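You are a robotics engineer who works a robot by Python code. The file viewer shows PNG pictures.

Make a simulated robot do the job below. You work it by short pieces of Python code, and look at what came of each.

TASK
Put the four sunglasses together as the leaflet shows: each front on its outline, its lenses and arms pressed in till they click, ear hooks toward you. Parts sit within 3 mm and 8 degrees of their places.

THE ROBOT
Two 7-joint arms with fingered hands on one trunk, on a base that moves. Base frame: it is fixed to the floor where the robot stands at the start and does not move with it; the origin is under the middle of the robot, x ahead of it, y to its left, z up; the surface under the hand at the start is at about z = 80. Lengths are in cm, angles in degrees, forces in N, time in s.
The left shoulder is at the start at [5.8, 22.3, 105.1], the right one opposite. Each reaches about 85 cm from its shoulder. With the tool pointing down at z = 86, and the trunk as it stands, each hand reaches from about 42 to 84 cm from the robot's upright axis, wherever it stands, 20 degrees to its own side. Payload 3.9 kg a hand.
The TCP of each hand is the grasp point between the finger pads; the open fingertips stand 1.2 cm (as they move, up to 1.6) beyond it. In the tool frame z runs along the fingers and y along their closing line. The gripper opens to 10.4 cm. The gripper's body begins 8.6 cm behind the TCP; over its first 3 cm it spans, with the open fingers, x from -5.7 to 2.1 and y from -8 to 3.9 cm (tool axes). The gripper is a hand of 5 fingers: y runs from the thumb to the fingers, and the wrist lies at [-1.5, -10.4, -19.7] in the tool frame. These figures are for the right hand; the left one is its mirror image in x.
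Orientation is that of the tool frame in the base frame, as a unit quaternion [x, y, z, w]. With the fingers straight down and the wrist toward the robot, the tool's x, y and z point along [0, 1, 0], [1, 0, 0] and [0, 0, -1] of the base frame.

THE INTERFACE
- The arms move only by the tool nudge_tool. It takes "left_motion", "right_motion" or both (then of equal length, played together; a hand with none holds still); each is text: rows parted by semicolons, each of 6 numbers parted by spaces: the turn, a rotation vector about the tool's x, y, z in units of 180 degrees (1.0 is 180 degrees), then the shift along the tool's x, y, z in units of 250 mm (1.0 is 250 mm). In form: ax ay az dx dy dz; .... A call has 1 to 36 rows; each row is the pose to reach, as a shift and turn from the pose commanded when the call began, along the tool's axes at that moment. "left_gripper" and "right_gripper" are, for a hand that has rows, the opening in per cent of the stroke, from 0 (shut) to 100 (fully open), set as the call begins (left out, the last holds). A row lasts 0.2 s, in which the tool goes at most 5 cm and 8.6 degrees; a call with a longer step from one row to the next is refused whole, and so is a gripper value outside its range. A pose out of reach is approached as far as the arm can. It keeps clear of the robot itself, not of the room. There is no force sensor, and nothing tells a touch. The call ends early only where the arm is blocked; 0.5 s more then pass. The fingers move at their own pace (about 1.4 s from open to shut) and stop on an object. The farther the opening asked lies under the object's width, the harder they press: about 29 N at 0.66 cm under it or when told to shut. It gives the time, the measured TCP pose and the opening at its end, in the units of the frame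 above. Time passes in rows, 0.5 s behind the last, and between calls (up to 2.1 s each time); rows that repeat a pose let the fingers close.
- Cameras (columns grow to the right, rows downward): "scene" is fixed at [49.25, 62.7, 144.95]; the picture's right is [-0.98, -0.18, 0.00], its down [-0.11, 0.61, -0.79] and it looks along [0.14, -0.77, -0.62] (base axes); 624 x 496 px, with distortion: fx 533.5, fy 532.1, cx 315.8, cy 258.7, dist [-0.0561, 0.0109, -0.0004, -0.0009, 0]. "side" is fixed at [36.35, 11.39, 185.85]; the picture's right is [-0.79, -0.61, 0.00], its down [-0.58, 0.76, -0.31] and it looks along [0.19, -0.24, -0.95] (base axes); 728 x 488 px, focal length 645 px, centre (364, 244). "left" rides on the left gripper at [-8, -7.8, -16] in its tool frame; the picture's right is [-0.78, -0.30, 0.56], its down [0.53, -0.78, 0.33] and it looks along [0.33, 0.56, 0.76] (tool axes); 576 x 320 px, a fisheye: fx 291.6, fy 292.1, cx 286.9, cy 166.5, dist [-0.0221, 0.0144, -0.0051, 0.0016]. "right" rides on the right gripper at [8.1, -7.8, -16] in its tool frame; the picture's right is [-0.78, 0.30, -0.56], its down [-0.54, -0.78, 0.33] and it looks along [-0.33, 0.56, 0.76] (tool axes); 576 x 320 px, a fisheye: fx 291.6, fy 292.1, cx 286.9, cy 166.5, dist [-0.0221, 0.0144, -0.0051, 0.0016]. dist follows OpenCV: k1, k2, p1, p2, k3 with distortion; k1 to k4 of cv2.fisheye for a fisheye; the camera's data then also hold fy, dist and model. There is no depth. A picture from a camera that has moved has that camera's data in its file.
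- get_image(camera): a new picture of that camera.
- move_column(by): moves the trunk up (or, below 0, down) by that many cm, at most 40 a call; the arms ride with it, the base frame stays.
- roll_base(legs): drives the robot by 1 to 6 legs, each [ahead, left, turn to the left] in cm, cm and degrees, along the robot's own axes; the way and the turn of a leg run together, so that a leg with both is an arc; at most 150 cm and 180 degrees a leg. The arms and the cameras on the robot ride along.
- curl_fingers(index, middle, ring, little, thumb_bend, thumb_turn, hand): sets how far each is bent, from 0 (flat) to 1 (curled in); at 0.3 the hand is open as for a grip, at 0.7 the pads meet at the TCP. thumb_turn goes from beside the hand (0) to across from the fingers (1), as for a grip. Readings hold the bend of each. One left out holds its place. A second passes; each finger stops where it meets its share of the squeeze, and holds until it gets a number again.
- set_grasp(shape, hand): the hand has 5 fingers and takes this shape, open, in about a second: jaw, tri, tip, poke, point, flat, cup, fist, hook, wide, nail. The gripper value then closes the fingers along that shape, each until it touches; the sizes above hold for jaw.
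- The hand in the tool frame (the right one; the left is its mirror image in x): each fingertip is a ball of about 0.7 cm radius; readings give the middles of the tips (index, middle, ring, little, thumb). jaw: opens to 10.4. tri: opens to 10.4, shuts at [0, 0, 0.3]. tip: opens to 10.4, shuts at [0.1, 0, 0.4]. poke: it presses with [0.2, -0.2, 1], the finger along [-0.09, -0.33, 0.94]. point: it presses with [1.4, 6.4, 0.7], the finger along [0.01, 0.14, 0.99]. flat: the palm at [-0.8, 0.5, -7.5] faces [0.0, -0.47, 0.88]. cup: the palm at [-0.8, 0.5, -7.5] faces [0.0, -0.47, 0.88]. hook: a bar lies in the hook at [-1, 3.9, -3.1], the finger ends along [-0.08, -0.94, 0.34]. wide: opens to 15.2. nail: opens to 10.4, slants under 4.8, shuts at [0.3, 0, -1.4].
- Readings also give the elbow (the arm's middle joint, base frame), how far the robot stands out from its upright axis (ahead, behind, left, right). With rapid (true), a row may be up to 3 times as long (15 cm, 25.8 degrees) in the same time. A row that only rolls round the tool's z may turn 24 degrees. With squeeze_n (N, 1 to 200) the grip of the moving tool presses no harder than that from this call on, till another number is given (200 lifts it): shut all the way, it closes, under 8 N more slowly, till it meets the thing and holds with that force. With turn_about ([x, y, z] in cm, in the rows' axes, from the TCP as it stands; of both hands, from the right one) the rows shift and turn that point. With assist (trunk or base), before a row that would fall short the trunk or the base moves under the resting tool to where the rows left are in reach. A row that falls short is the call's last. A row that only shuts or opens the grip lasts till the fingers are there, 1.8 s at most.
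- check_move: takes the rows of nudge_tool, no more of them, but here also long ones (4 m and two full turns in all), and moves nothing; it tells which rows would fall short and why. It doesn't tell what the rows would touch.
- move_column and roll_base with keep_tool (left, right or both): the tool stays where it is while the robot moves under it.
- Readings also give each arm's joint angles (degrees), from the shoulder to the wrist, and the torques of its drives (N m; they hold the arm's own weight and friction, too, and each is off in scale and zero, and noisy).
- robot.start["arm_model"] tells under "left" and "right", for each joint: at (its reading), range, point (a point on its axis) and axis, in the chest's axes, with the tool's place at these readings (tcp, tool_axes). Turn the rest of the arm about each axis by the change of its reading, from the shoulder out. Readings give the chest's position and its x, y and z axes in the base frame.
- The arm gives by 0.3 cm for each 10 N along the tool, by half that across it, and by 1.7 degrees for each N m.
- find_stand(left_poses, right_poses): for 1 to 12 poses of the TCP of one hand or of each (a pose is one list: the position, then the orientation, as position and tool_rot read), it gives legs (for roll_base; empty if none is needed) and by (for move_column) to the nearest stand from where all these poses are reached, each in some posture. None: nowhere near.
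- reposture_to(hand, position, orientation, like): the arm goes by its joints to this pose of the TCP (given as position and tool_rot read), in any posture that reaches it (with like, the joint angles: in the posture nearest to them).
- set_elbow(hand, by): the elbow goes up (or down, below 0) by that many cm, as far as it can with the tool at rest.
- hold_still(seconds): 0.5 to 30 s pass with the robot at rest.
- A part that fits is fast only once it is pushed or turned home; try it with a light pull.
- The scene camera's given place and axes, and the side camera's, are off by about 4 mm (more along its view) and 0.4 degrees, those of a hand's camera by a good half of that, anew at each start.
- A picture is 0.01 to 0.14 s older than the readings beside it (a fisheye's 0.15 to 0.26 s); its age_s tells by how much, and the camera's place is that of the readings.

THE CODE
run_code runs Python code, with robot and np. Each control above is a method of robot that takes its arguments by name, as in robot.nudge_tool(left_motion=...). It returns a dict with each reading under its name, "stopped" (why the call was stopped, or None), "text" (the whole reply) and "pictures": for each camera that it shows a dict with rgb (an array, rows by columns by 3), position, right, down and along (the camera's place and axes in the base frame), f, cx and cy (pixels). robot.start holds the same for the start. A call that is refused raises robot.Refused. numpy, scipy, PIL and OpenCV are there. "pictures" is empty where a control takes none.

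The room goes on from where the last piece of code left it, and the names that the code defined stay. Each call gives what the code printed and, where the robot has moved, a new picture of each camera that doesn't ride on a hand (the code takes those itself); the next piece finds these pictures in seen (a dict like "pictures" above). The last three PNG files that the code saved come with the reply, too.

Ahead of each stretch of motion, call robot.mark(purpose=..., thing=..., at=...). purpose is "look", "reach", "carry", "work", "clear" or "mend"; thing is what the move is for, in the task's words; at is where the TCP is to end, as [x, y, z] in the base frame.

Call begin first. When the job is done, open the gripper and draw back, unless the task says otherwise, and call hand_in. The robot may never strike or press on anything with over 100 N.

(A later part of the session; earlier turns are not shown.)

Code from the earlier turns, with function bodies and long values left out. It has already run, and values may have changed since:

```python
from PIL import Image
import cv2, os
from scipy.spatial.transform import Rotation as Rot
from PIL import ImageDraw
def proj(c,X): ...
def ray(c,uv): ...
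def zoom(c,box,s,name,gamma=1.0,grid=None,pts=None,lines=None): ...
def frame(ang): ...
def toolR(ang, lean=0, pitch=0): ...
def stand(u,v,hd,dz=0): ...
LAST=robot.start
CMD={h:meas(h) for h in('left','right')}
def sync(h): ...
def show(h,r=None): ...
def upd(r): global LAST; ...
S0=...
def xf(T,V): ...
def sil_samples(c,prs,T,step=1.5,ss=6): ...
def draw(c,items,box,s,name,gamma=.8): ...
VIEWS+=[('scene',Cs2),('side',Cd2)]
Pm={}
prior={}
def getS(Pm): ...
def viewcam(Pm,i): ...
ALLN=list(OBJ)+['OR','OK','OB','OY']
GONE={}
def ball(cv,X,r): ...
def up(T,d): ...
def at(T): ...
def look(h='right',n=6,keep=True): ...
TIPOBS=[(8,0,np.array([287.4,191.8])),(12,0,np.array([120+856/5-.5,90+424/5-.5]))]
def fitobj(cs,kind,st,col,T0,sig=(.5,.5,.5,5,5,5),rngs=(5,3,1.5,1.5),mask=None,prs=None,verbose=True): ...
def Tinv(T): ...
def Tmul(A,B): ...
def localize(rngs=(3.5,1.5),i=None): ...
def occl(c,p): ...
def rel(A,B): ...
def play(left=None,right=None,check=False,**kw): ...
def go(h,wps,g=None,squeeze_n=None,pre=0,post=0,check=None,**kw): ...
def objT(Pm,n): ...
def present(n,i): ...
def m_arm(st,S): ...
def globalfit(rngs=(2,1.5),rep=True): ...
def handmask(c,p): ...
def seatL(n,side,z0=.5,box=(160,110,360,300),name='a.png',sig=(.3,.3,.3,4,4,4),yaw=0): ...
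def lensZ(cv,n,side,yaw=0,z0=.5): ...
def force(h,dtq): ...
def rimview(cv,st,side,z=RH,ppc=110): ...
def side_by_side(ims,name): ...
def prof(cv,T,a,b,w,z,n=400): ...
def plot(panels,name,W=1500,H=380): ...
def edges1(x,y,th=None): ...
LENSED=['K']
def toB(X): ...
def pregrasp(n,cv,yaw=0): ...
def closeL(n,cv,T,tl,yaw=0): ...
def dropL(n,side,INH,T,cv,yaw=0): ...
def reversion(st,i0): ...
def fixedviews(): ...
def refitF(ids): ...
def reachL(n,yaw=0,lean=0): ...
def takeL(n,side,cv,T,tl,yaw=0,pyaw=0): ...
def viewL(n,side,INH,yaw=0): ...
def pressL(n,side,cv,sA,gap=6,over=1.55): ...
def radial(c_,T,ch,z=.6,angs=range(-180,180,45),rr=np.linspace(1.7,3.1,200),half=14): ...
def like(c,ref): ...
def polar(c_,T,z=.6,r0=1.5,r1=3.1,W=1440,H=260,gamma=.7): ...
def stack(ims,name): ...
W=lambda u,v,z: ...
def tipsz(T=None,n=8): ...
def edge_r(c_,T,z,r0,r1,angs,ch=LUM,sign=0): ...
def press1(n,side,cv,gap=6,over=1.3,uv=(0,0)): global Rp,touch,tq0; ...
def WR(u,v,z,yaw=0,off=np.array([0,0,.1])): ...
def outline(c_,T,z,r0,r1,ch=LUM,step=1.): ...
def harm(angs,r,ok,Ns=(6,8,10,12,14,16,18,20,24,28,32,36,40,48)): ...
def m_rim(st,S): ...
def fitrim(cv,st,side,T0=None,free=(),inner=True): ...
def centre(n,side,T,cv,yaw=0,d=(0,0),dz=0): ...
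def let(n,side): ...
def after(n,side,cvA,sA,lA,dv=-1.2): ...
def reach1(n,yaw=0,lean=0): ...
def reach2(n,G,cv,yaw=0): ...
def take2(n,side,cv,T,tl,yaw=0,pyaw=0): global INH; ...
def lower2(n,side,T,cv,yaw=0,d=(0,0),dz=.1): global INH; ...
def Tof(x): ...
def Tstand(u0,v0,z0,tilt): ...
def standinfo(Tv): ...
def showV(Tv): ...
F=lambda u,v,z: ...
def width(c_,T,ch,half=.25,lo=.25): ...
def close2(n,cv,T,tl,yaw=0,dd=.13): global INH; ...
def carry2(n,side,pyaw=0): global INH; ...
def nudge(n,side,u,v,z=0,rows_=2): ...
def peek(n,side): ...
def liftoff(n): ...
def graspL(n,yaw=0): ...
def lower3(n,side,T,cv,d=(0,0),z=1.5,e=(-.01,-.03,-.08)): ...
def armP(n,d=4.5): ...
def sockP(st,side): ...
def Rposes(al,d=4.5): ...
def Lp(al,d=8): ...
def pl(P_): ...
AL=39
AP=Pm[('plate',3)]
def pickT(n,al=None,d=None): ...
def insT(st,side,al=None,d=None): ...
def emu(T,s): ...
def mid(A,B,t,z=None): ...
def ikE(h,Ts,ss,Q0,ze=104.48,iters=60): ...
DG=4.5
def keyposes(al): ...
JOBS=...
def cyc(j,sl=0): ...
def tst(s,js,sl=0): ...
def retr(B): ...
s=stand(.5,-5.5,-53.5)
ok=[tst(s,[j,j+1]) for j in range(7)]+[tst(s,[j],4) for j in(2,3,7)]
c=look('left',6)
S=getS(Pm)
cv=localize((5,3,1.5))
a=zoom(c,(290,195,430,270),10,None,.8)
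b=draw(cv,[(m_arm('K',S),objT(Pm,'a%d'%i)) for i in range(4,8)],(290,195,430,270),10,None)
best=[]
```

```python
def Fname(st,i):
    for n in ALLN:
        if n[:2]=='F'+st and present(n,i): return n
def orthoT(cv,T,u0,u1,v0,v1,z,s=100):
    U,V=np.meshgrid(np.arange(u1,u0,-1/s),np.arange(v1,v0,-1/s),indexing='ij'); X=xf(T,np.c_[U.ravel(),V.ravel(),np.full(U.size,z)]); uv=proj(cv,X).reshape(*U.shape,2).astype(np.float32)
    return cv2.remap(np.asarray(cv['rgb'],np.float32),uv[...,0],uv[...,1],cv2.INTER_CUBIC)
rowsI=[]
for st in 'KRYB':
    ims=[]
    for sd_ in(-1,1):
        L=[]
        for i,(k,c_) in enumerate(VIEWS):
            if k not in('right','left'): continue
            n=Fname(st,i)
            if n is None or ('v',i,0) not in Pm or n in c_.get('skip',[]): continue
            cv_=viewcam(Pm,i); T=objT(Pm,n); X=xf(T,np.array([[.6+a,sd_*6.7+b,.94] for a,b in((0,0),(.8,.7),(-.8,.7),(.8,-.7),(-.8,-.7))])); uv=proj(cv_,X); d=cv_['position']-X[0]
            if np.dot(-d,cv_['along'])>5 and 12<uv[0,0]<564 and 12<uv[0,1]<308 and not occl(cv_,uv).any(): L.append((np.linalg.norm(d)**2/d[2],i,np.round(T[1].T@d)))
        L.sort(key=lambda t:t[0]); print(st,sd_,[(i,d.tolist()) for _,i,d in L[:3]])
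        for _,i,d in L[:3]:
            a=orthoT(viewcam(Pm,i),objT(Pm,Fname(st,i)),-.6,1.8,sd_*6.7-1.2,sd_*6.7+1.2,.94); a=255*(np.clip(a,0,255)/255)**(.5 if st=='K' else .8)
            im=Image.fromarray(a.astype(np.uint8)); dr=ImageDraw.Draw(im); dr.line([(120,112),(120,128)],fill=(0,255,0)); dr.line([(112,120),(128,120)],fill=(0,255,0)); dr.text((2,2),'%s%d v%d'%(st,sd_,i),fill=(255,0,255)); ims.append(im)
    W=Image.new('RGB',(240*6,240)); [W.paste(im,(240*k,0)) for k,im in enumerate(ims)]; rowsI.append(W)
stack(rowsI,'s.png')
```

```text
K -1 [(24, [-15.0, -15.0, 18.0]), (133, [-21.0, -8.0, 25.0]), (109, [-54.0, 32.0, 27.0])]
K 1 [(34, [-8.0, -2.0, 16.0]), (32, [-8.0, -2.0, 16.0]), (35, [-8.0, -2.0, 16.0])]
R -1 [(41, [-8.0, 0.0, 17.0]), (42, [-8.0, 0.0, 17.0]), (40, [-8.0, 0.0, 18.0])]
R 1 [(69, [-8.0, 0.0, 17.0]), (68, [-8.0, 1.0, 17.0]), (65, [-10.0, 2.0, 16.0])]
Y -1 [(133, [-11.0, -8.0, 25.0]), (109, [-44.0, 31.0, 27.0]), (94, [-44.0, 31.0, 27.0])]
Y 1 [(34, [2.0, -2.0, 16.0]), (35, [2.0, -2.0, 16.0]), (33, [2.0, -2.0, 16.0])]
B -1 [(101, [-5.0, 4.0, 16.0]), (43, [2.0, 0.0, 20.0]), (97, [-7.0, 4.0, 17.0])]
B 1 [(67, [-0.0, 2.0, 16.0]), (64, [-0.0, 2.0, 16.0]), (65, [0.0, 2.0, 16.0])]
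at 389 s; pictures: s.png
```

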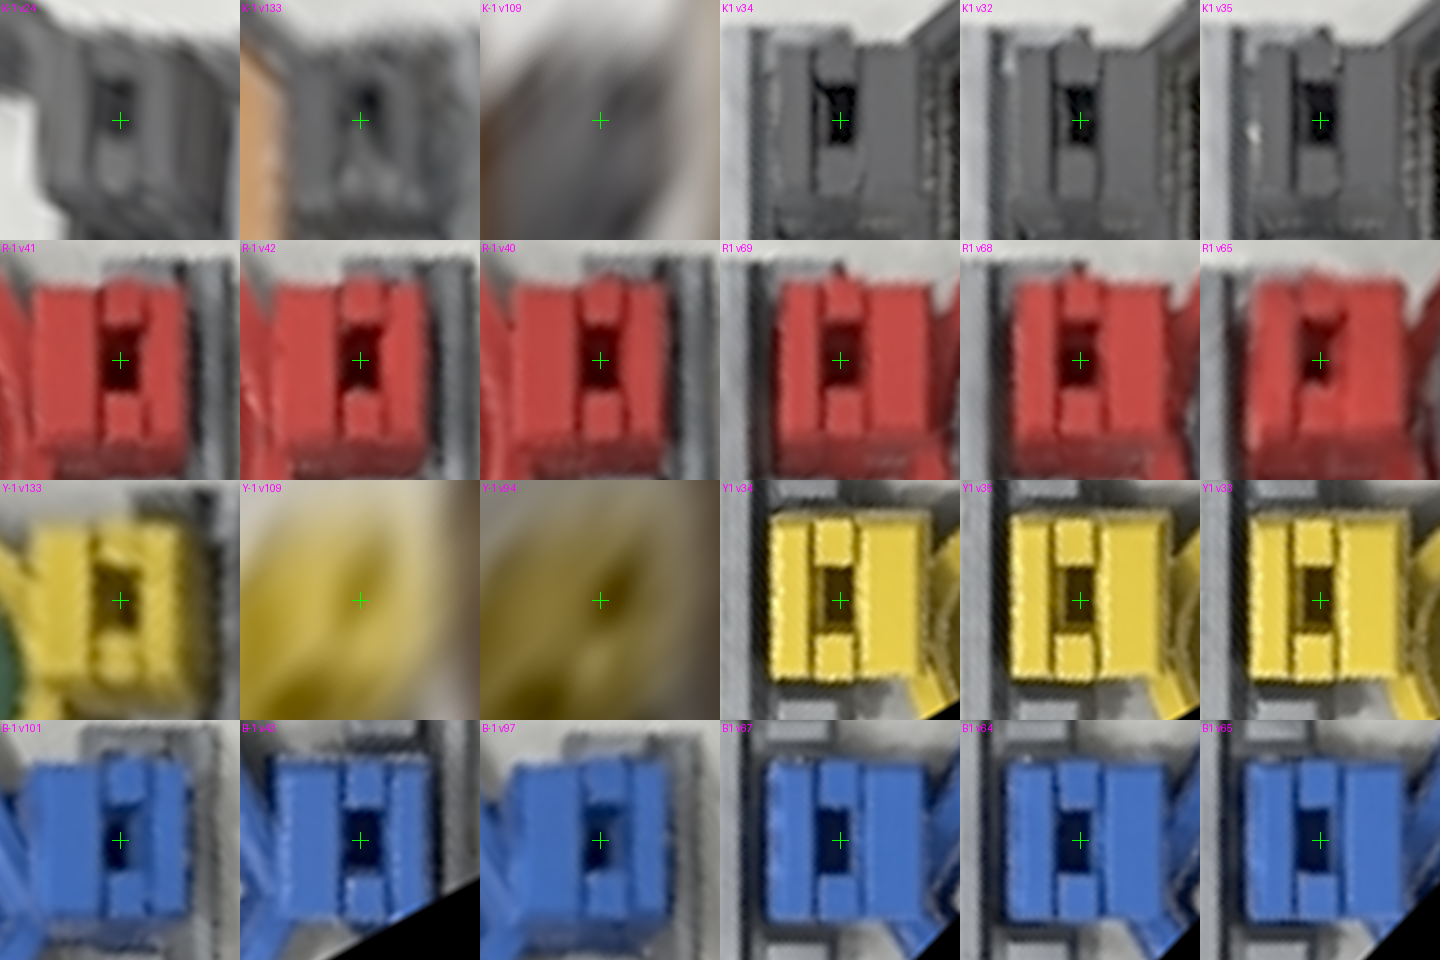

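```python
SV={'R':6.70,'K':6.72,'Y':6.73,'B':6.77}
def sockP(st,side): return xf(objT(Pm,'F'+st),np.array([.61,side*SV[st],.94]))
ln=np.array([-.08,2.1,.13]); ln/=np.linalg.norm(ln); ax=np.cross([0,1,0],ln)
GRASP=(np.array([-.05,0,.355]),Rot.from_rotvec(ax/np.linalg.norm(ax)*np.arcsin(np.linalg.norm(ax))).as_matrix())
def pickT(n,al=None,d=None): return Tmul((armP(n,d or DG)+[0,0,.015],toolR(Pm[(n,3)],-(al or AL))),Tinv(GRASP))
def insT(st,side,al=None,d=None): return Tmul((sockP(st,side)+[0,0,d or DG],toolR(AP,90-(al or AL))),Tinv(GRASP))
J=0; n,st,side,al=JOBS[J]; A=pickT(n,al)
robot.mark(purpose='reach',thing='black arm',at=at(A))
go('left',[mid(CMD['left'],up(A,2),.75,90),up(A,2)],g=24,post=5)
c=look('left',6); c['lensed']=list(LENSED); cv=localize((4,2,1.5)); S=getS(Pm)
tp=xf(cv['pose'],c['tips']); print(c['tips'][[0,4]],LAST['left_elbow'])
im=draw(cv,[(m_arm('K',S),objT(Pm,'a%d'%i)) for i in range(8)],(0,0,576,320),2.5,None)
im2=zoom(cv,(220,150,400,300),6,None,.7,lines=[ball(cv,tp[0],.68),ball(cv,tp[4],.78)]); stack([im,im2],'l.png')
```

```text
left t 395.0 pos [ 47.77 -40.57  84.31] meas-cmd [-0.06 -0.22 -0.06] [ 0.25 -0.24 -0.12] w 2.29 q [105.6, 15.6, -107.7, 80.3, 56.8, -110.9, 78.4]
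n 887 mad 0.271 step 0.001
view 136 [ 0.04 -0.04  0.09 -0.02  0.09 -0.03] true-cmd [ 0.   -0.22  0.02  0.19 -0.09 -0.21]
[[-0.07  1.96  0.39]
 [ 0.08 -1.95  0.34]] [44.03, -18.54, 107.39]
at 399 s; pictures: scene, side, l.png
```

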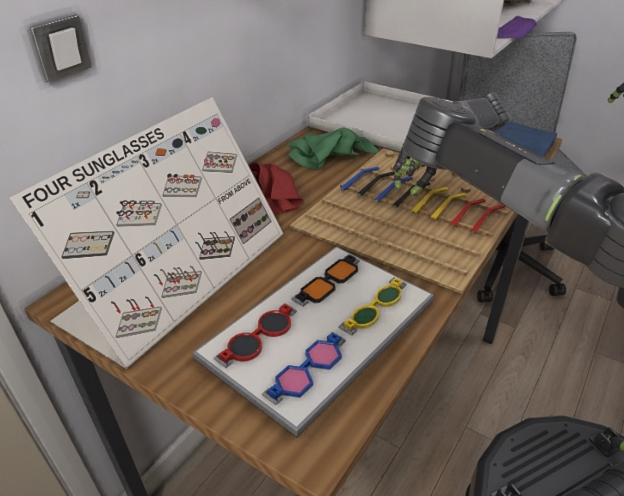

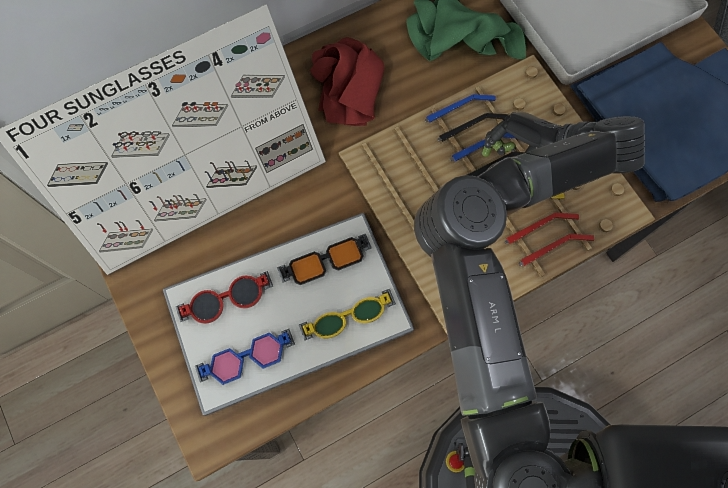

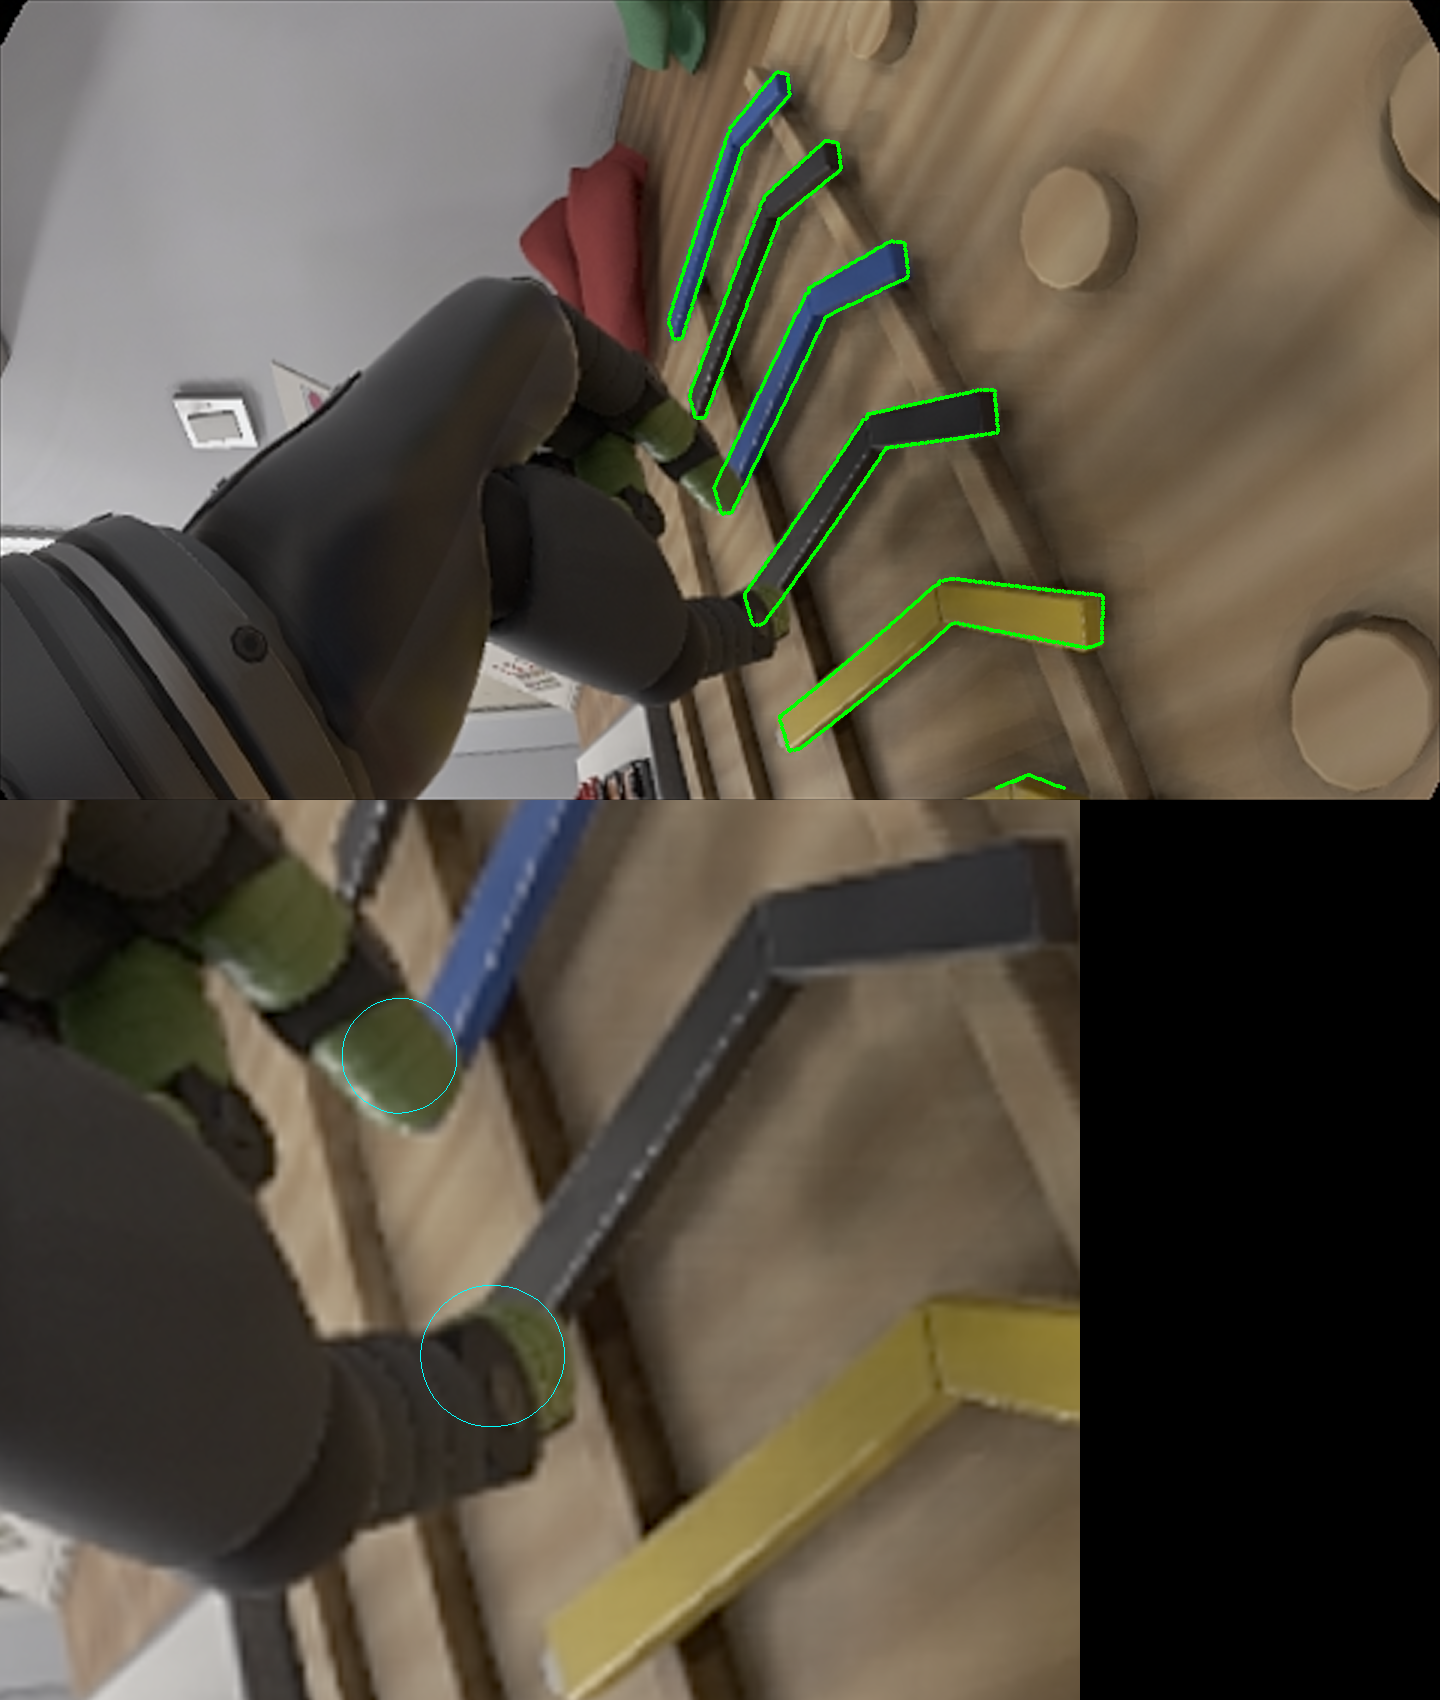

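```python
import time; t0=time.time()
print([(i,f,uv) for i,f,uv in TIPOBS])
print('left',np.round([Pm[('left',j)] for j in range(6)],3),'right',np.round([Pm[('right',j)] for j in range(6)],3),[prior[('left',j)] for j in range(6)])
sd=globalfit(); print(time.time()-t0)
cv=viewcam(Pm,136); tp=xf(cv['pose'],cv['tips'])
im2=zoom(cv,(220,150,340,280),7,None,.6,lines=[ball(cv,tp[0],.68),ball(cv,tp[4],.78)])
cr=viewcam(Pm,101); tq=xf(cr['pose'],cr['tips'])
from PIL import ImageOps
im3=ImageOps.mirror(zoom(cr,(574-339,150,574-219,280),7,None,.6,lines=[ball(cr,tq[0],.68),ball(cr,tq[4],.78)]))
side_by_side([im2,im3],'l.png')
```

```text
-0.04 -0.09  0.02] true-cmd [-0.16  0.01 -0.1  -0.02  0.01 -0.21]
39 right [ 0.11  0.02  0.16 -0.02 -0.13  0.08] true-cmd [-0.1   0.08  0.13  0.24 -0.09  0.11]
40 right [-0.01 -0.04  0.02 -0.05  0.06 -0.01] true-cmd [ 0.09 -0.05  0.09 -0.21  0.17  0.31]
41 right [-0.03 -0.07 -0.01 -0.17  0.2   0.08] true-cmd [-0.01 -0.07  0.02 -0.2  -0.04  0.03]
42 right [ 0.03 -0.02 -0.01  0.01 -0.01  0.06] true-cmd [-0.07 -0.05 -0.03  0.13 -0.23  0.03]
43 right [ 0.05  0.07 -0.15 -0.08 -0.08  0.04] true-cmd [-0.02  0.02 -0.18 -0.11 -0.05 -0.02]
44 right [-0.11 -0.13  0.09 -0.03 -0.05 -0.07] true-cmd [-0.1   0.15 -0.01 -0.01 -0.22 -0.15]
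47 right [ 0.02 -0.    0.16  0.1  -0.02 -0.01] true-cmd [-0.04  0.12  0.14  0.03 -0.02  0.19]
48 right [ 0.1   0.13  0.02 -0.02  0.05 -0.06] true-cmd [-0.03  0.07 -0.11 -0.06 -0.05 -0.2 ]
49 right [-0.01 -0.09  0.07 -0.03  0.03 -0.04] true-cmd [-0.06 -0.18  0.05 -0.06 -0.08 -0.16]
50 right [ 0.02 -0.13 -0.04 -0.03  0.02 -0.03] true-cmd [-0.09 -0.36 -0.11 -0.07 -0.09 -0.17]
51 right [ 0.04  0.08 -0.03 -0.02  0.02 -0.05] true-cmd [-0.08 -0.16 -0.11 -0.06 -0.08 -0.18]
52 right [ 0.03 -0.09 -0.14  0.   -0.02 -0.06] true-cmd [-0.01 -0.11 -0.11 -0.02 -0.01 -0.06]
53 left [-0.04 -0.04  0.03 -0.04 -0.02  0.03] true-cmd [ 0.1   0.04  0.11 -0.03  0.11 -0.16]
54 right [ 0.05 -0.06  0.05  0.01 -0.01 -0.03] true-cmd [ 0.05 -0.18  1.68  0.11 -1.2  -0.23]
55 right [ 0.13 -0.02 -0.17  0.03  0.    0.01] true-cmd [-0.07 -0.   -0.23 -0.07 -0.06 -0.1 ]
56 right [ 0.    0.05 -0.    0.01  0.06 -0.07] true-cmd [ 0.07 -0.06  1.05  0.18 -0.87 -0.17]
57 right [ 0.02 -0.   -0.   -0.03  0.05 -0.1 ] true-cmd [-0.07 -0.13  2.08  0.35 -1.31 -0.15]
58 right [-0.04  0.04  0.02  0.02  0.07  0.05] true-cmd [ 0.08  0.03  0.06  0.03 -0.05 -0.07]
59 right [ 0.02 -0.08 -0.01 -0.   -0.17  0.04] true-cmd [-0.13 -0.11 -0.1   0.02 -0.12  0.27]
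62 right [ 0.09  0.13  0.02  0.08 -0.23  0.06] true-cmd [ 0.01 -0.05 -0.11  0.08 -0.3  -0.05]
63 right [ 0.05 -0.06  0.03  0.03 -0.02 -0.02] true-cmd [ 0.16  0.1  -0.09 -0.17 -0.11  0.12]
64 right [-0.02 -0.13  0.07  0.05 -0.02 -0.01] true-cmd [ 0.   -0.04 -0.1  -0.11 -0.01  0.25]
65 right [-0.04 -0.09 -0.03  0.02  0.    0.  ] true-cmd [ 0.01 -0.04 -0.14 -0.02 -0.    0.19]
66 right [ 0.01 -0.06 -0.03  0.02  0.03  0.03] true-cmd [ 0.08 -0.   -0.12 -0.03 -0.08  0.26]
67 right [ 0.07 -0.04 -0.03  0.03  0.   -0.03] true-cmd [-0.    0.01  1.12  0.32 -0.41 -0.04]
68 right [-0.04 -0.05  0.08  0.01  0.01 -0.05] true-cmd [-0.01 -0.07  0.14 -0.09 -0.17  0.2 ]
69 right [-0.   -0.05 -0.1   0.02  0.01  0.04] true-cmd [ 0.19  0.41  0.61  0.42 -0.75  0.29]
70 right [-0.01  0.03 -0.   -0.03  0.02 -0.25] true-cmd [-0.04 -0.06 -0.05 -0.05 -0.11 -0.09]
71 right [-0.03 -0.02 -0.13  0.04  0.02  0.04] true-cmd [-0.1  -0.01  1.17  0.18 -0.38  0.25]
72 right [ 0.01  0.07 -0.03 -0.04  0.03 -0.04] true-cmd [ 0.04 -0.13 -0.07 -0.02 -0.1   0.13]
73 right [-0.06 -0.02 -0.   -0.11 -0.09  0.1 ] true-cmd [ 0.07 -0.02 -0.   -0.23 -0.03 -0.03]
76 right [-0.05 -0.12  0.1  -0.1  -0.1   0.  ] true-cmd [ 0.07  0.04  0.15 -0.36 -0.13 -0.14]
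77 right [-0.08  0.15  0.   -0.02 -0.06  0.03] true-cmd [-0.08  0.19 -0.01 -0.04  0.03  0.18]
78 right [-0.1   0.1   0.15 -0.01 -0.03  0.  ] true-cmd [-0.1   0.1   0.1   0.14 -0.18  0.17]
79 right [-0.05 -0.12  0.04 -0.08 -0.03 -0.02] true-cmd [-0.07 -0.08  0.04  0.14 -0.2   0.12]
80 right [-0.04 -0.18  0.06 -0.05 -0.08 -0.05] true-cmd [-0.04 -0.09 -0.09  0.09 -0.1   0.04]
81 right [ 0.14 -0.02 -0.02 -0.01  0.01 -0.02] true-cmd [-0.01  0.03 -0.21  0.13 -0.06  0.13]
82 right [-0.03  0.13 -0.05  0.05  0.12  0.08] true-cmd [-0.04  0.09 -0.11  0.23  0.06  0.27]
83 right [-0.02  0.07  0.03  0.04  0.07  0.07] true-cmd [-0.04  0.03 -0.03  0.21  0.01  0.25]
84 right [-0.01 -0.02 -0.04 -0.05  0.05  0.03] true-cmd [-0.09  0.07  1.1   0.48 -0.65  0.24]
85 right [ 0.03 -0.01 -0.08 -0.08 -0.03  0.03] true-cmd [ 0.07 -0.12 -0.21 -0.24 -0.01  0.14]
86 right [-0.01 -0.01 -0.09 -0.05 -0.16 -0.05] true-cmd [ 0.05 -0.11 -0.17 -0.03 -0.03 -0.32]
89 right [-0.04  0.06 -0.1  -0.03 -0.14 -0.05] true-cmd [ 0.09  0.05 -0.07 -0.02 -0.02 -0.18]
90 right [-0.02  0.05 -0.02 -0.02  0.06  0.13] true-cmd [-0.07  0.05  0.11 -0.2  -0.06  0.28]
91 right [-0.02  0.05 -0.02 -0.02  0.06  0.12] true-cmd [-0.07  0.05  0.1  -0.19 -0.06  0.28]
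92 left [-0.01 -0.01  0.03 -0.01 -0.01  0.03] true-cmd [ 0.1   0.02  0.08 -0.02  0.12 -0.17]
93 right [-0.   -0.03  0.02  0.1   0.02  0.  ] true-cmd [ 0.01 -0.04  0.04  0.05  0.18  0.14]
94 left [-0.01 -0.03  0.01 -0.02  0.01  0.03] true-cmd [ 0.09  0.    0.08 -0.03  0.13 -0.18]
95 right [ 0.04 -0.03 -0.   -0.    0.02 -0.01] true-cmd [ 0.07 -0.01  0.12  0.05  0.1   0.13]
96 left [-0.   -0.02  0.03 -0.01 -0.01  0.02] true-cmd [ 0.09  0.02  0.09 -0.02  0.11 -0.18]
97 right [-0.06 -0.03  0.08 -0.01 -0.   -0.02] true-cmd [-0.01  0.04 -0.08  0.06  0.23  0.17]
98 left [-0.03 -0.01 -0.   -0.02  0.01  0.03] true-cmd [ 0.1   0.01  0.04 -0.03  0.14 -0.18]
99 right [-0.06 -0.02  0.03 -0.02  0.    0.02] true-cmd [-0.02  0.04 -0.07  0.06  0.22  0.2 ]
100 left [-0.01 -0.02  0.03 -0.01  0.    0.02] true-cmd [ 0.1   0.02  0.09 -0.02  0.12 -0.19]
101 right [ 0.01  0.2  -0.11  0.02 -0.01  0.  ] true-cmd [-0.06  0.1  -0.12  0.08  0.17  0.16]
102 left [-0.01 -0.01  0.02 -0.02  0.    0.03] true-cmd [ 0.1   0.01  0.08 -0.03  0.12 -0.18]
103 right [-0.17  0.1   0.08  0.15  0.09  0.18] true-cmd [-0.1  -0.01  1.05 -0.1  -0.98 -0.1 ]
104 right [ 0.    0.08 -0.1   0.01 -0.02  0.05] true-cmd [-0.01  0.02 -0.13 -0.16 -0.05  0.04]
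105 left [-0.02 -0.01  0.   -0.   -0.01  0.04] true-cmd [ 0.08  0.01  0.14 -0.01  0.1  -0.16]
106 right [-0.07 -0.09 -0.1  -0.03 -0.12 -0.15] true-cmd [-0.11 -0.09 -0.13 -0.24 -0.24 -0.22]
109 left [-0.02 -0.03 -0.    0.03 -0.    0.  ] true-cmd [ 0.03 -0.17  0.14  0.05  0.1  -0.17]
110 right [ 0.02  0.08  0.02 -0.07 -0.06  0.05] true-cmd [ 0.02  0.06  0.03  0.11 -0.45  0.08]
111 right [ 0.08  0.04 -0.07 -0.08 -0.17 -0.05] true-cmd [ 0.07  0.   -0.1   0.11 -0.19  0.11]
112 right [ 0.02  0.1  -0.05  0.07  0.13 -0.  ] true-cmd [ 0.1   0.   -0.02  0.03  0.07 -0.05]
113 right [ 0.03 -0.18  0.1   0.06  0.11 -0.02] true-cmd [-0.04 -0.2  -0.05  0.08  0.33  0.14]
114 right [-0.09 -0.06  0.02  0.05  0.12 -0.02] true-cmd [-0.11 -0.15 -0.14  0.07  0.35  0.14]
115 right [-0.08  0.08 -0.09  0.04  0.15  0.02] true-cmd [-0.16 -0.02 -0.17  0.08  0.35  0.16]
116 right [ 0.08  0.05 -0.04  0.06  0.17 -0.01] true-cmd [-0.02  0.06 -0.11  0.06  0.39  0.1 ]
117 right [ 0.02 -0.05  0.04  0.05  0.11 -0.  ] true-cmd [-0.06 -0.03 -0.08  0.06  0.33  0.15]
118 right [ 0.03  0.06  0.05  0.05  0.13 -0.05] true-cmd [-0.02 -0.02 -0.04  0.07  0.35  0.15]
119 right [ 0.04  0.04  0.02  0.08  0.07 -0.07] true-cmd [-0.01 -0.04 -0.06  0.1   0.29  0.12]
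120 right [-0.05 -0.   -0.03  0.04  0.1   0.05] true-cmd [-0.11 -0.01  1.1   0.34 -0.38  0.09]
121 right [-0.03 -0.02  0.12  0.06 -0.06 -0.  ] true-cmd [-0.07 -0.06  0.03  0.18  0.09 -0.26]
124 right [-0.02 -0.03  0.01  0.06 -0.06 -0.01] true-cmd [-0.05  0.03  0.16 -0.12  0.02 -0.07]
125 right [-0.04  0.07  0.05  0.08  0.06 -0.07] true-cmd [-0.09  0.1   0.04  0.09 -0.3  -0.04]
126 right [ 0.04  0.03 -0.03  0.04  0.01 -0.01] true-cmd [ 0.07  0.07 -0.06 -0.05 -0.43 -0.07]
127 right [-0.01 -0.03 -0.04  0.02 -0.   -0.  ] true-cmd [-0.03 -0.08 -0.21 -0.28 -0.29 -0.11]
128 right [-0.01  0.01 -0.02  0.02 -0.01 -0.04] true-cmd [-0.03 -0.06 -0.19 -0.29 -0.3  -0.16]
129 right [ 0.1  -0.07  0.03  0.   -0.    0.01] true-cmd [-0.09 -0.    1.13  0.1  -0.75 -0.19]
130 right [ 0.03  0.06 -0.06  0.05 -0.   -0.1 ] true-cmd [-0.14  0.08 -0.2  -0.   -0.19 -0.23]
133 right [ 0.01  0.03 -0.03 -0.08 -0.08  0.1 ] true-cmd [-0.2   0.04 -0.12  0.1  -0.22 -0.08]
134 left [-0.03  0.01 -0.05  0.    0.03  0.02] true-cmd [ 0.06 -0.05  0.09 -0.02  0.12 -0.19]
135 left [ 0.   -0.04  0.08 -0.01  0.04 -0.04] true-cmd [-0.06 -0.05  0.07 -0.01  0.05 -0.11]
136 left [ 0.06  0.02  0.05  0.02  0.1  -0.06] true-cmd [ 0.03 -0.16 -0.02  0.24 -0.08 -0.24]
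86.92578077316284
at 399 s; pictures: l.png
```

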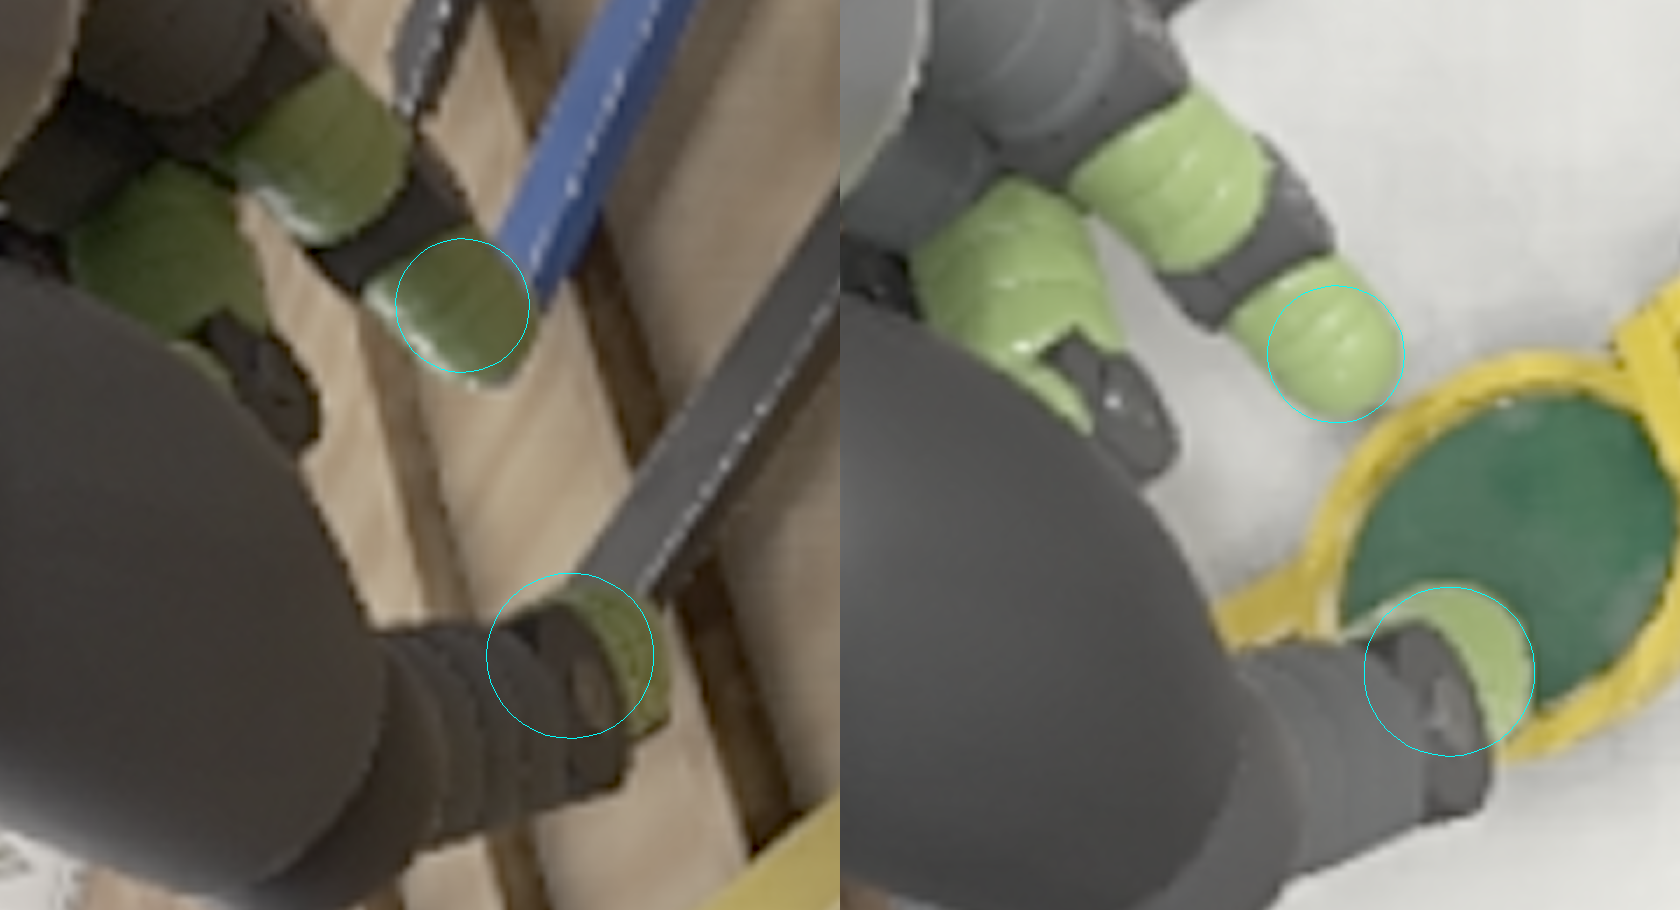

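```python
print('left',np.round([Pm[('left',j)] for j in range(6)],3),np.round([sd[('left',j)] for j in range(6)],3),'right',np.round([Pm[('right',j)] for j in range(6)],3),np.round([sd[('right',j)] for j in range(6)],3)); print(len(TIPOBS),TIPOBS[:3])
print({k:round(Pm[k],3) for k in S0 if k[0]=='a'},Pm['zarm'])
from scipy.ndimage import gaussian_gradient_magnitude as ggm
def gm(ids):
    L=[]
    for i in ids:
        f=np.log(np.asarray(VIEWS[i][1]['rgb'],np.float32).mean(2)+15); L.append(np.minimum(ggm(f,.8),.08))
    return np.mean(L,0)
Rids=[i for i,(k,c_) in enumerate(VIEWS) if k=='right' and 'tips' in c_ and c_['tips'][1][2]<-4 and i>60]; Lids=[134,135,136]
GR_=gm(Rids); GL_=gm(Lids)
def tcam(i):
    cv=viewcam(Pm,i); P_,R=cv['pose']; d=dict(cv); d['position']=R.T@(cv['position']-P_)
    for a in('right','down','along'): d[a]=R.T@cv[a]
    return d
cl,cr=tcam(136),tcam(130); print(cl['position'],cr['position'])
Y,X=np.mgrid[0:320,0:576]; uv=np.c_[X.ravel(),Y.ravel()].astype(float)
def warp(depth):
    d=ray(cl,uv); d/=np.linalg.norm(d,axis=1)[:,None]; Xw=(cl['position']+d*depth)*[-1,1,1]; q=proj(cr,Xw).reshape(320,576,2).astype(np.float32)
    return cv2.remap(GR_.astype(np.float32),q[...,0],q[...,1],cv2.INTER_CUBIC)
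Wp=warp(13.)
rgb=np.dstack([GL_,Wp,Wp])/.08*255
zoom(rgb,(0,90,330,320),4.5,'l.png',1,grid=20)
```

```text
left [ 0.141  0.262 -0.173  0.135 -0.115  0.03 ] [0.043 0.036 0.04  0.03  0.03  0.023] right [ 0.132  0.064  0.276  0.     0.069 -0.112] [0.031 0.025 0.038 0.014 0.012 0.014]
2 [(8, 0, array([287.4, 191.8])), (12, 0, array([290.7, 174.3]))]
{'aL': np.float64(9.543), 'aw0': np.float64(0.562), 'aw1': np.float64(0.368), 'aw2': np.float64(0.392), 'aa': np.float64(33.437), 'ah': np.float64(3.972), 'at': np.float64(0.401), 'ak': np.float64(-0.043)} 82.19283128919815
[ -8.07734445  -8.12119642 -15.91737535] [  7.82138346  -7.63784502 -15.79167208]
at 399 s; pictures: l.png
```

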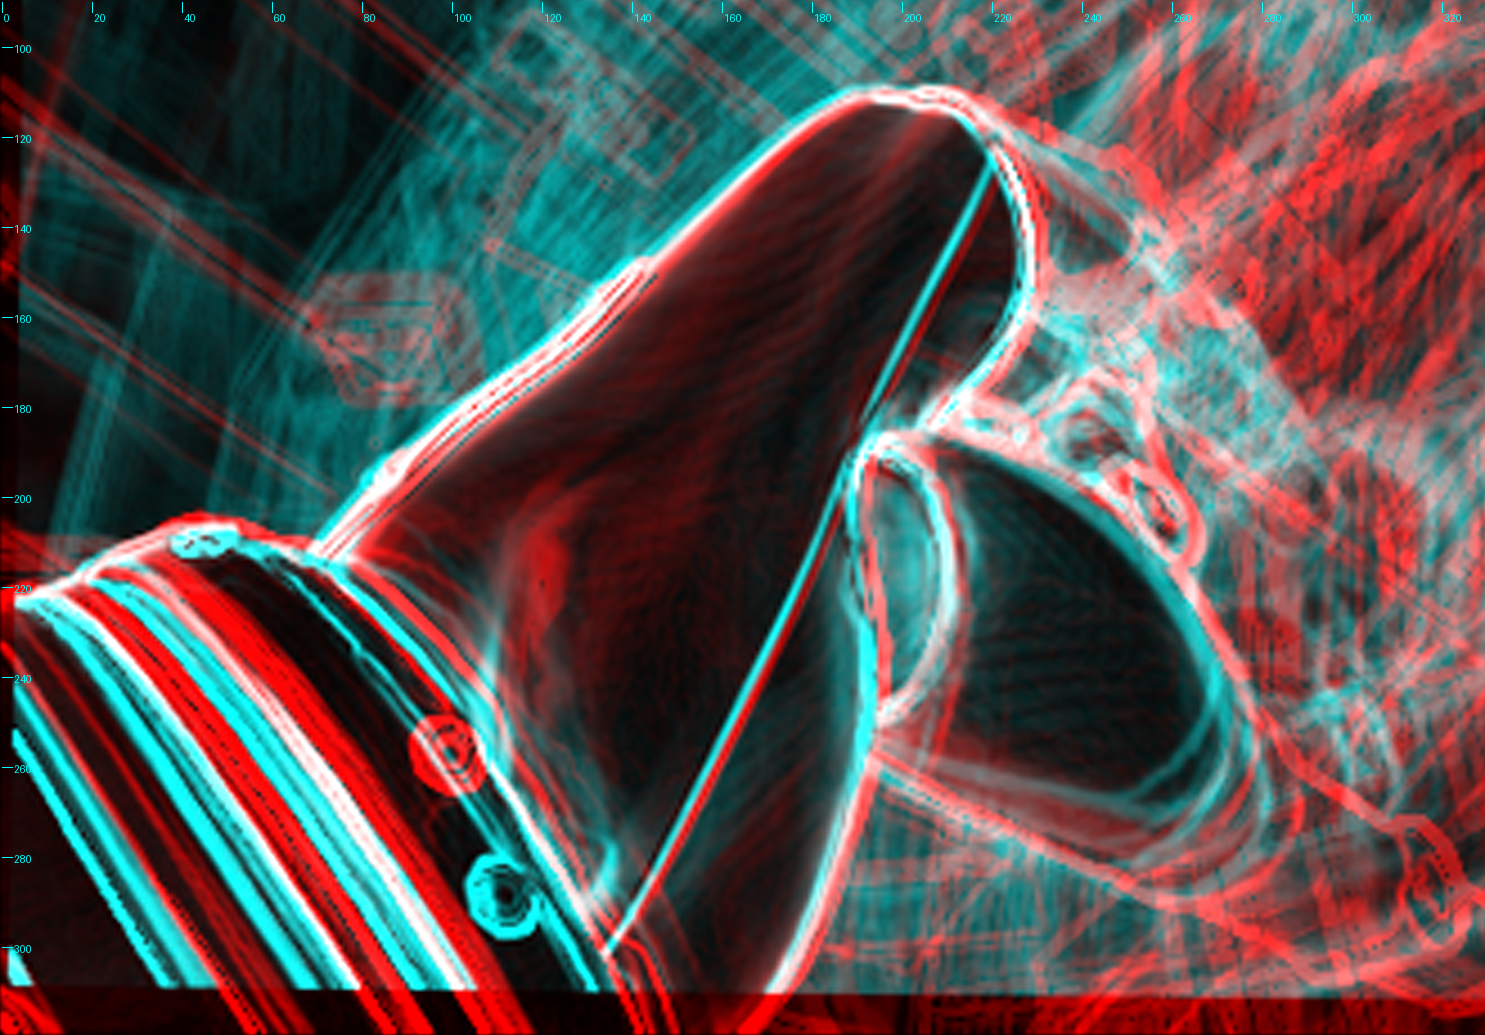

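```python
AP=Pm[('plate',3)]; A=up(pickT(n,al),.03)
go('left',[A],vmax=1.2,acc=.6,post=3)
def pinchview(n,name='l.png',box=(230,150,400,290),T=None,k=6,loc=True):
    c=look('left',k); c['lensed']=list(LENSED); cv=localize() if loc else viewcam(Pm,len(VIEWS)-1); S=getS(Pm); T=T or objT(Pm,n); tp=xf(cv['pose'],c['tips'])
    print('tips in arm frame',np.round((tp[[0,4]]-T[0])@T[1],2).tolist())
    mids=[proj(cv,xf(T,np.array([[sg*(S['aw0']+(S['aw1']-S['aw0'])*t/S['aL']),-t,-.2] for t in np.linspace(2,8,7)]))) for sg in(-1,)]
    ax_=proj(cv,xf(T,np.array([[-2.5,-DG,-.2],[2.5,-DG,-.2]])))
    q=sil_samples(cv,m_arm('K',S),T,step=2.0)['p']
    zoom(cv,box,7,name,.6,pts=q,lines=[ball(cv,tp[0],.68),ball(cv,tp[4],.78),ax_]); return cv
cv=pinchview(n)
```

```text
left t 402.1 pos [ 47.79 -40.52  82.26] meas-cmd [-0.07 -0.12 -0.09] [ 0.22 -0.13 -0.15] w 2.29 q [107.9, 13.6, -115.3, 79.7, 62.0, -105.6, 82.2]
n 786 mad 0.26 step 0.005
view 137 [ 0.01  0.1   0.14  0.03  0.09 -0.04] true-cmd [-0.1  -0.06  0.09  0.27 -0.11 -0.19]
tips in arm frame [[1.89, -4.6, 0.04], [-2.02, -4.47, -0.11]]
at 406 s; pictures: scene, side, l.png
```

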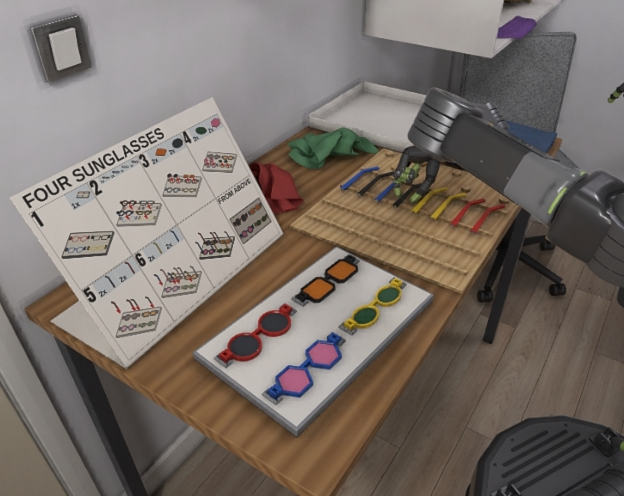

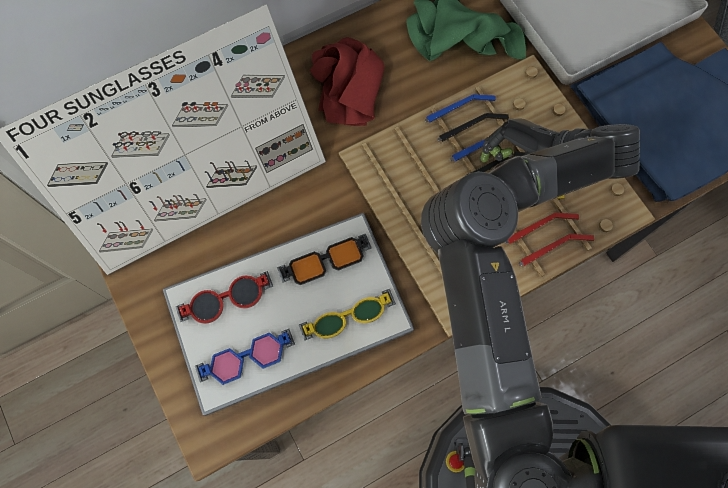

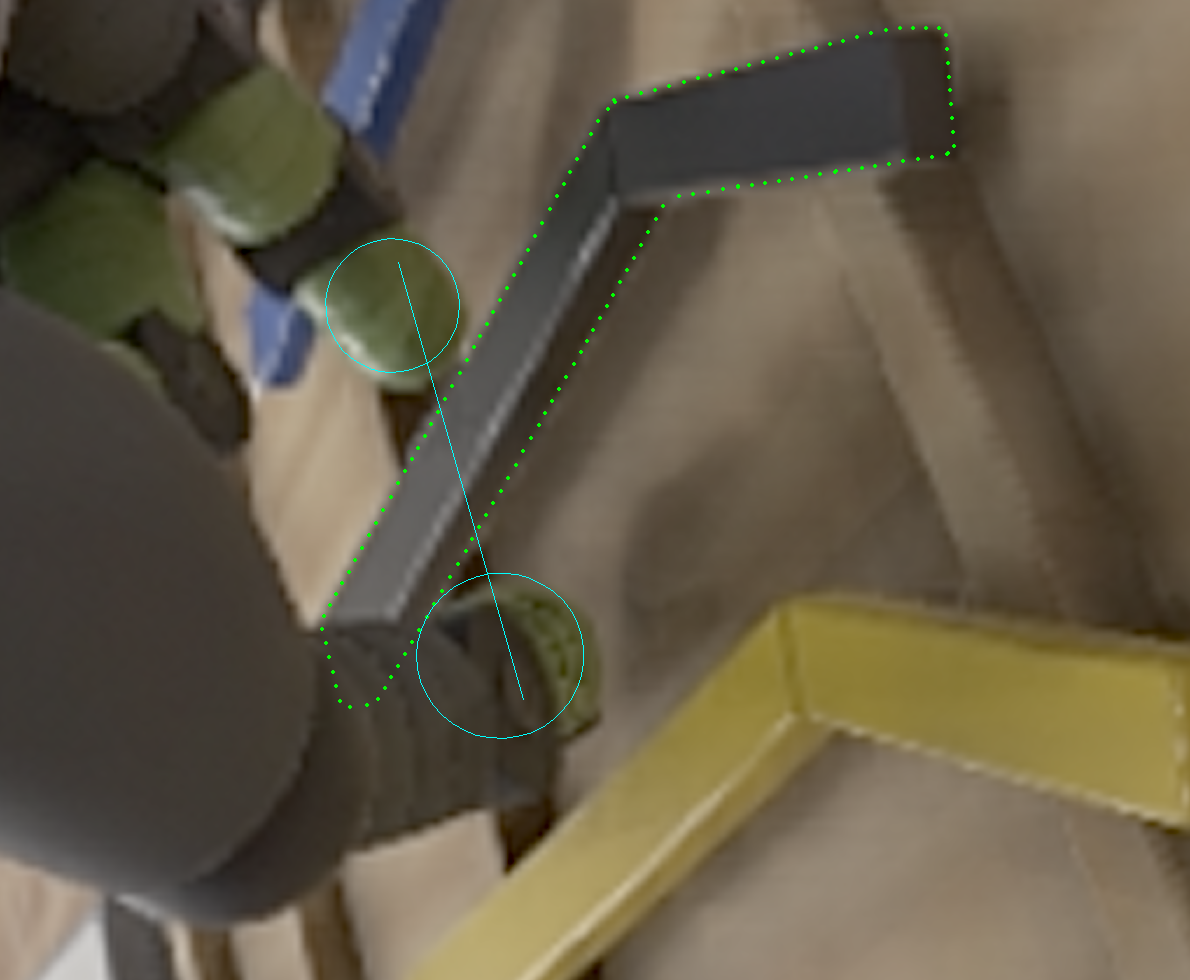

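```python
A=up(A,-.06); r=play(left=[A]*4,lg=0,squeeze_n=20); show('left')
GONE[n]=len(VIEWS)
cv=pinchview(n); print(cv['tips'][[0,4]])
T1=fitobj(cv,'arm',st,'K',objT(Pm,n),sig=(.3,.2,.2,4,4,4))
print(rel(T1,objT(Pm,n)))
```

```text
left t 409.9 pos [ 47.79 -40.52  82.28] meas-cmd [-0.07 -0.12 -0.01] [ 0.25 -0.24 -0.08] w 0.48 q [107.9, 13.6, -115.3, 79.7, 61.9, -105.7, 82.2]
n 645 mad 0.262 step 0.006
view 138 [ 0.07  0.1   0.1   0.05  0.1  -0.02] true-cmd [-0.04 -0.05  0.12  0.3  -0.15 -0.13]
tips in arm frame [[0.97, -4.5, -0.12], [-0.89, -4.56, 0.05]]
[[-0.06  0.98  0.48]
 [ 0.07 -0.87  0.19]]
fit [ 0.25  0.19 -0.13  0.14 -1.12 -0.4 ] sd [0.07 0.08 0.06 0.34 0.67 0.25] n 132 mad 0.16
[ 0.25  0.19 -0.13  0.14 -1.12 -0.4 ]
at 413 s; pictures: scene, side, l.png
```

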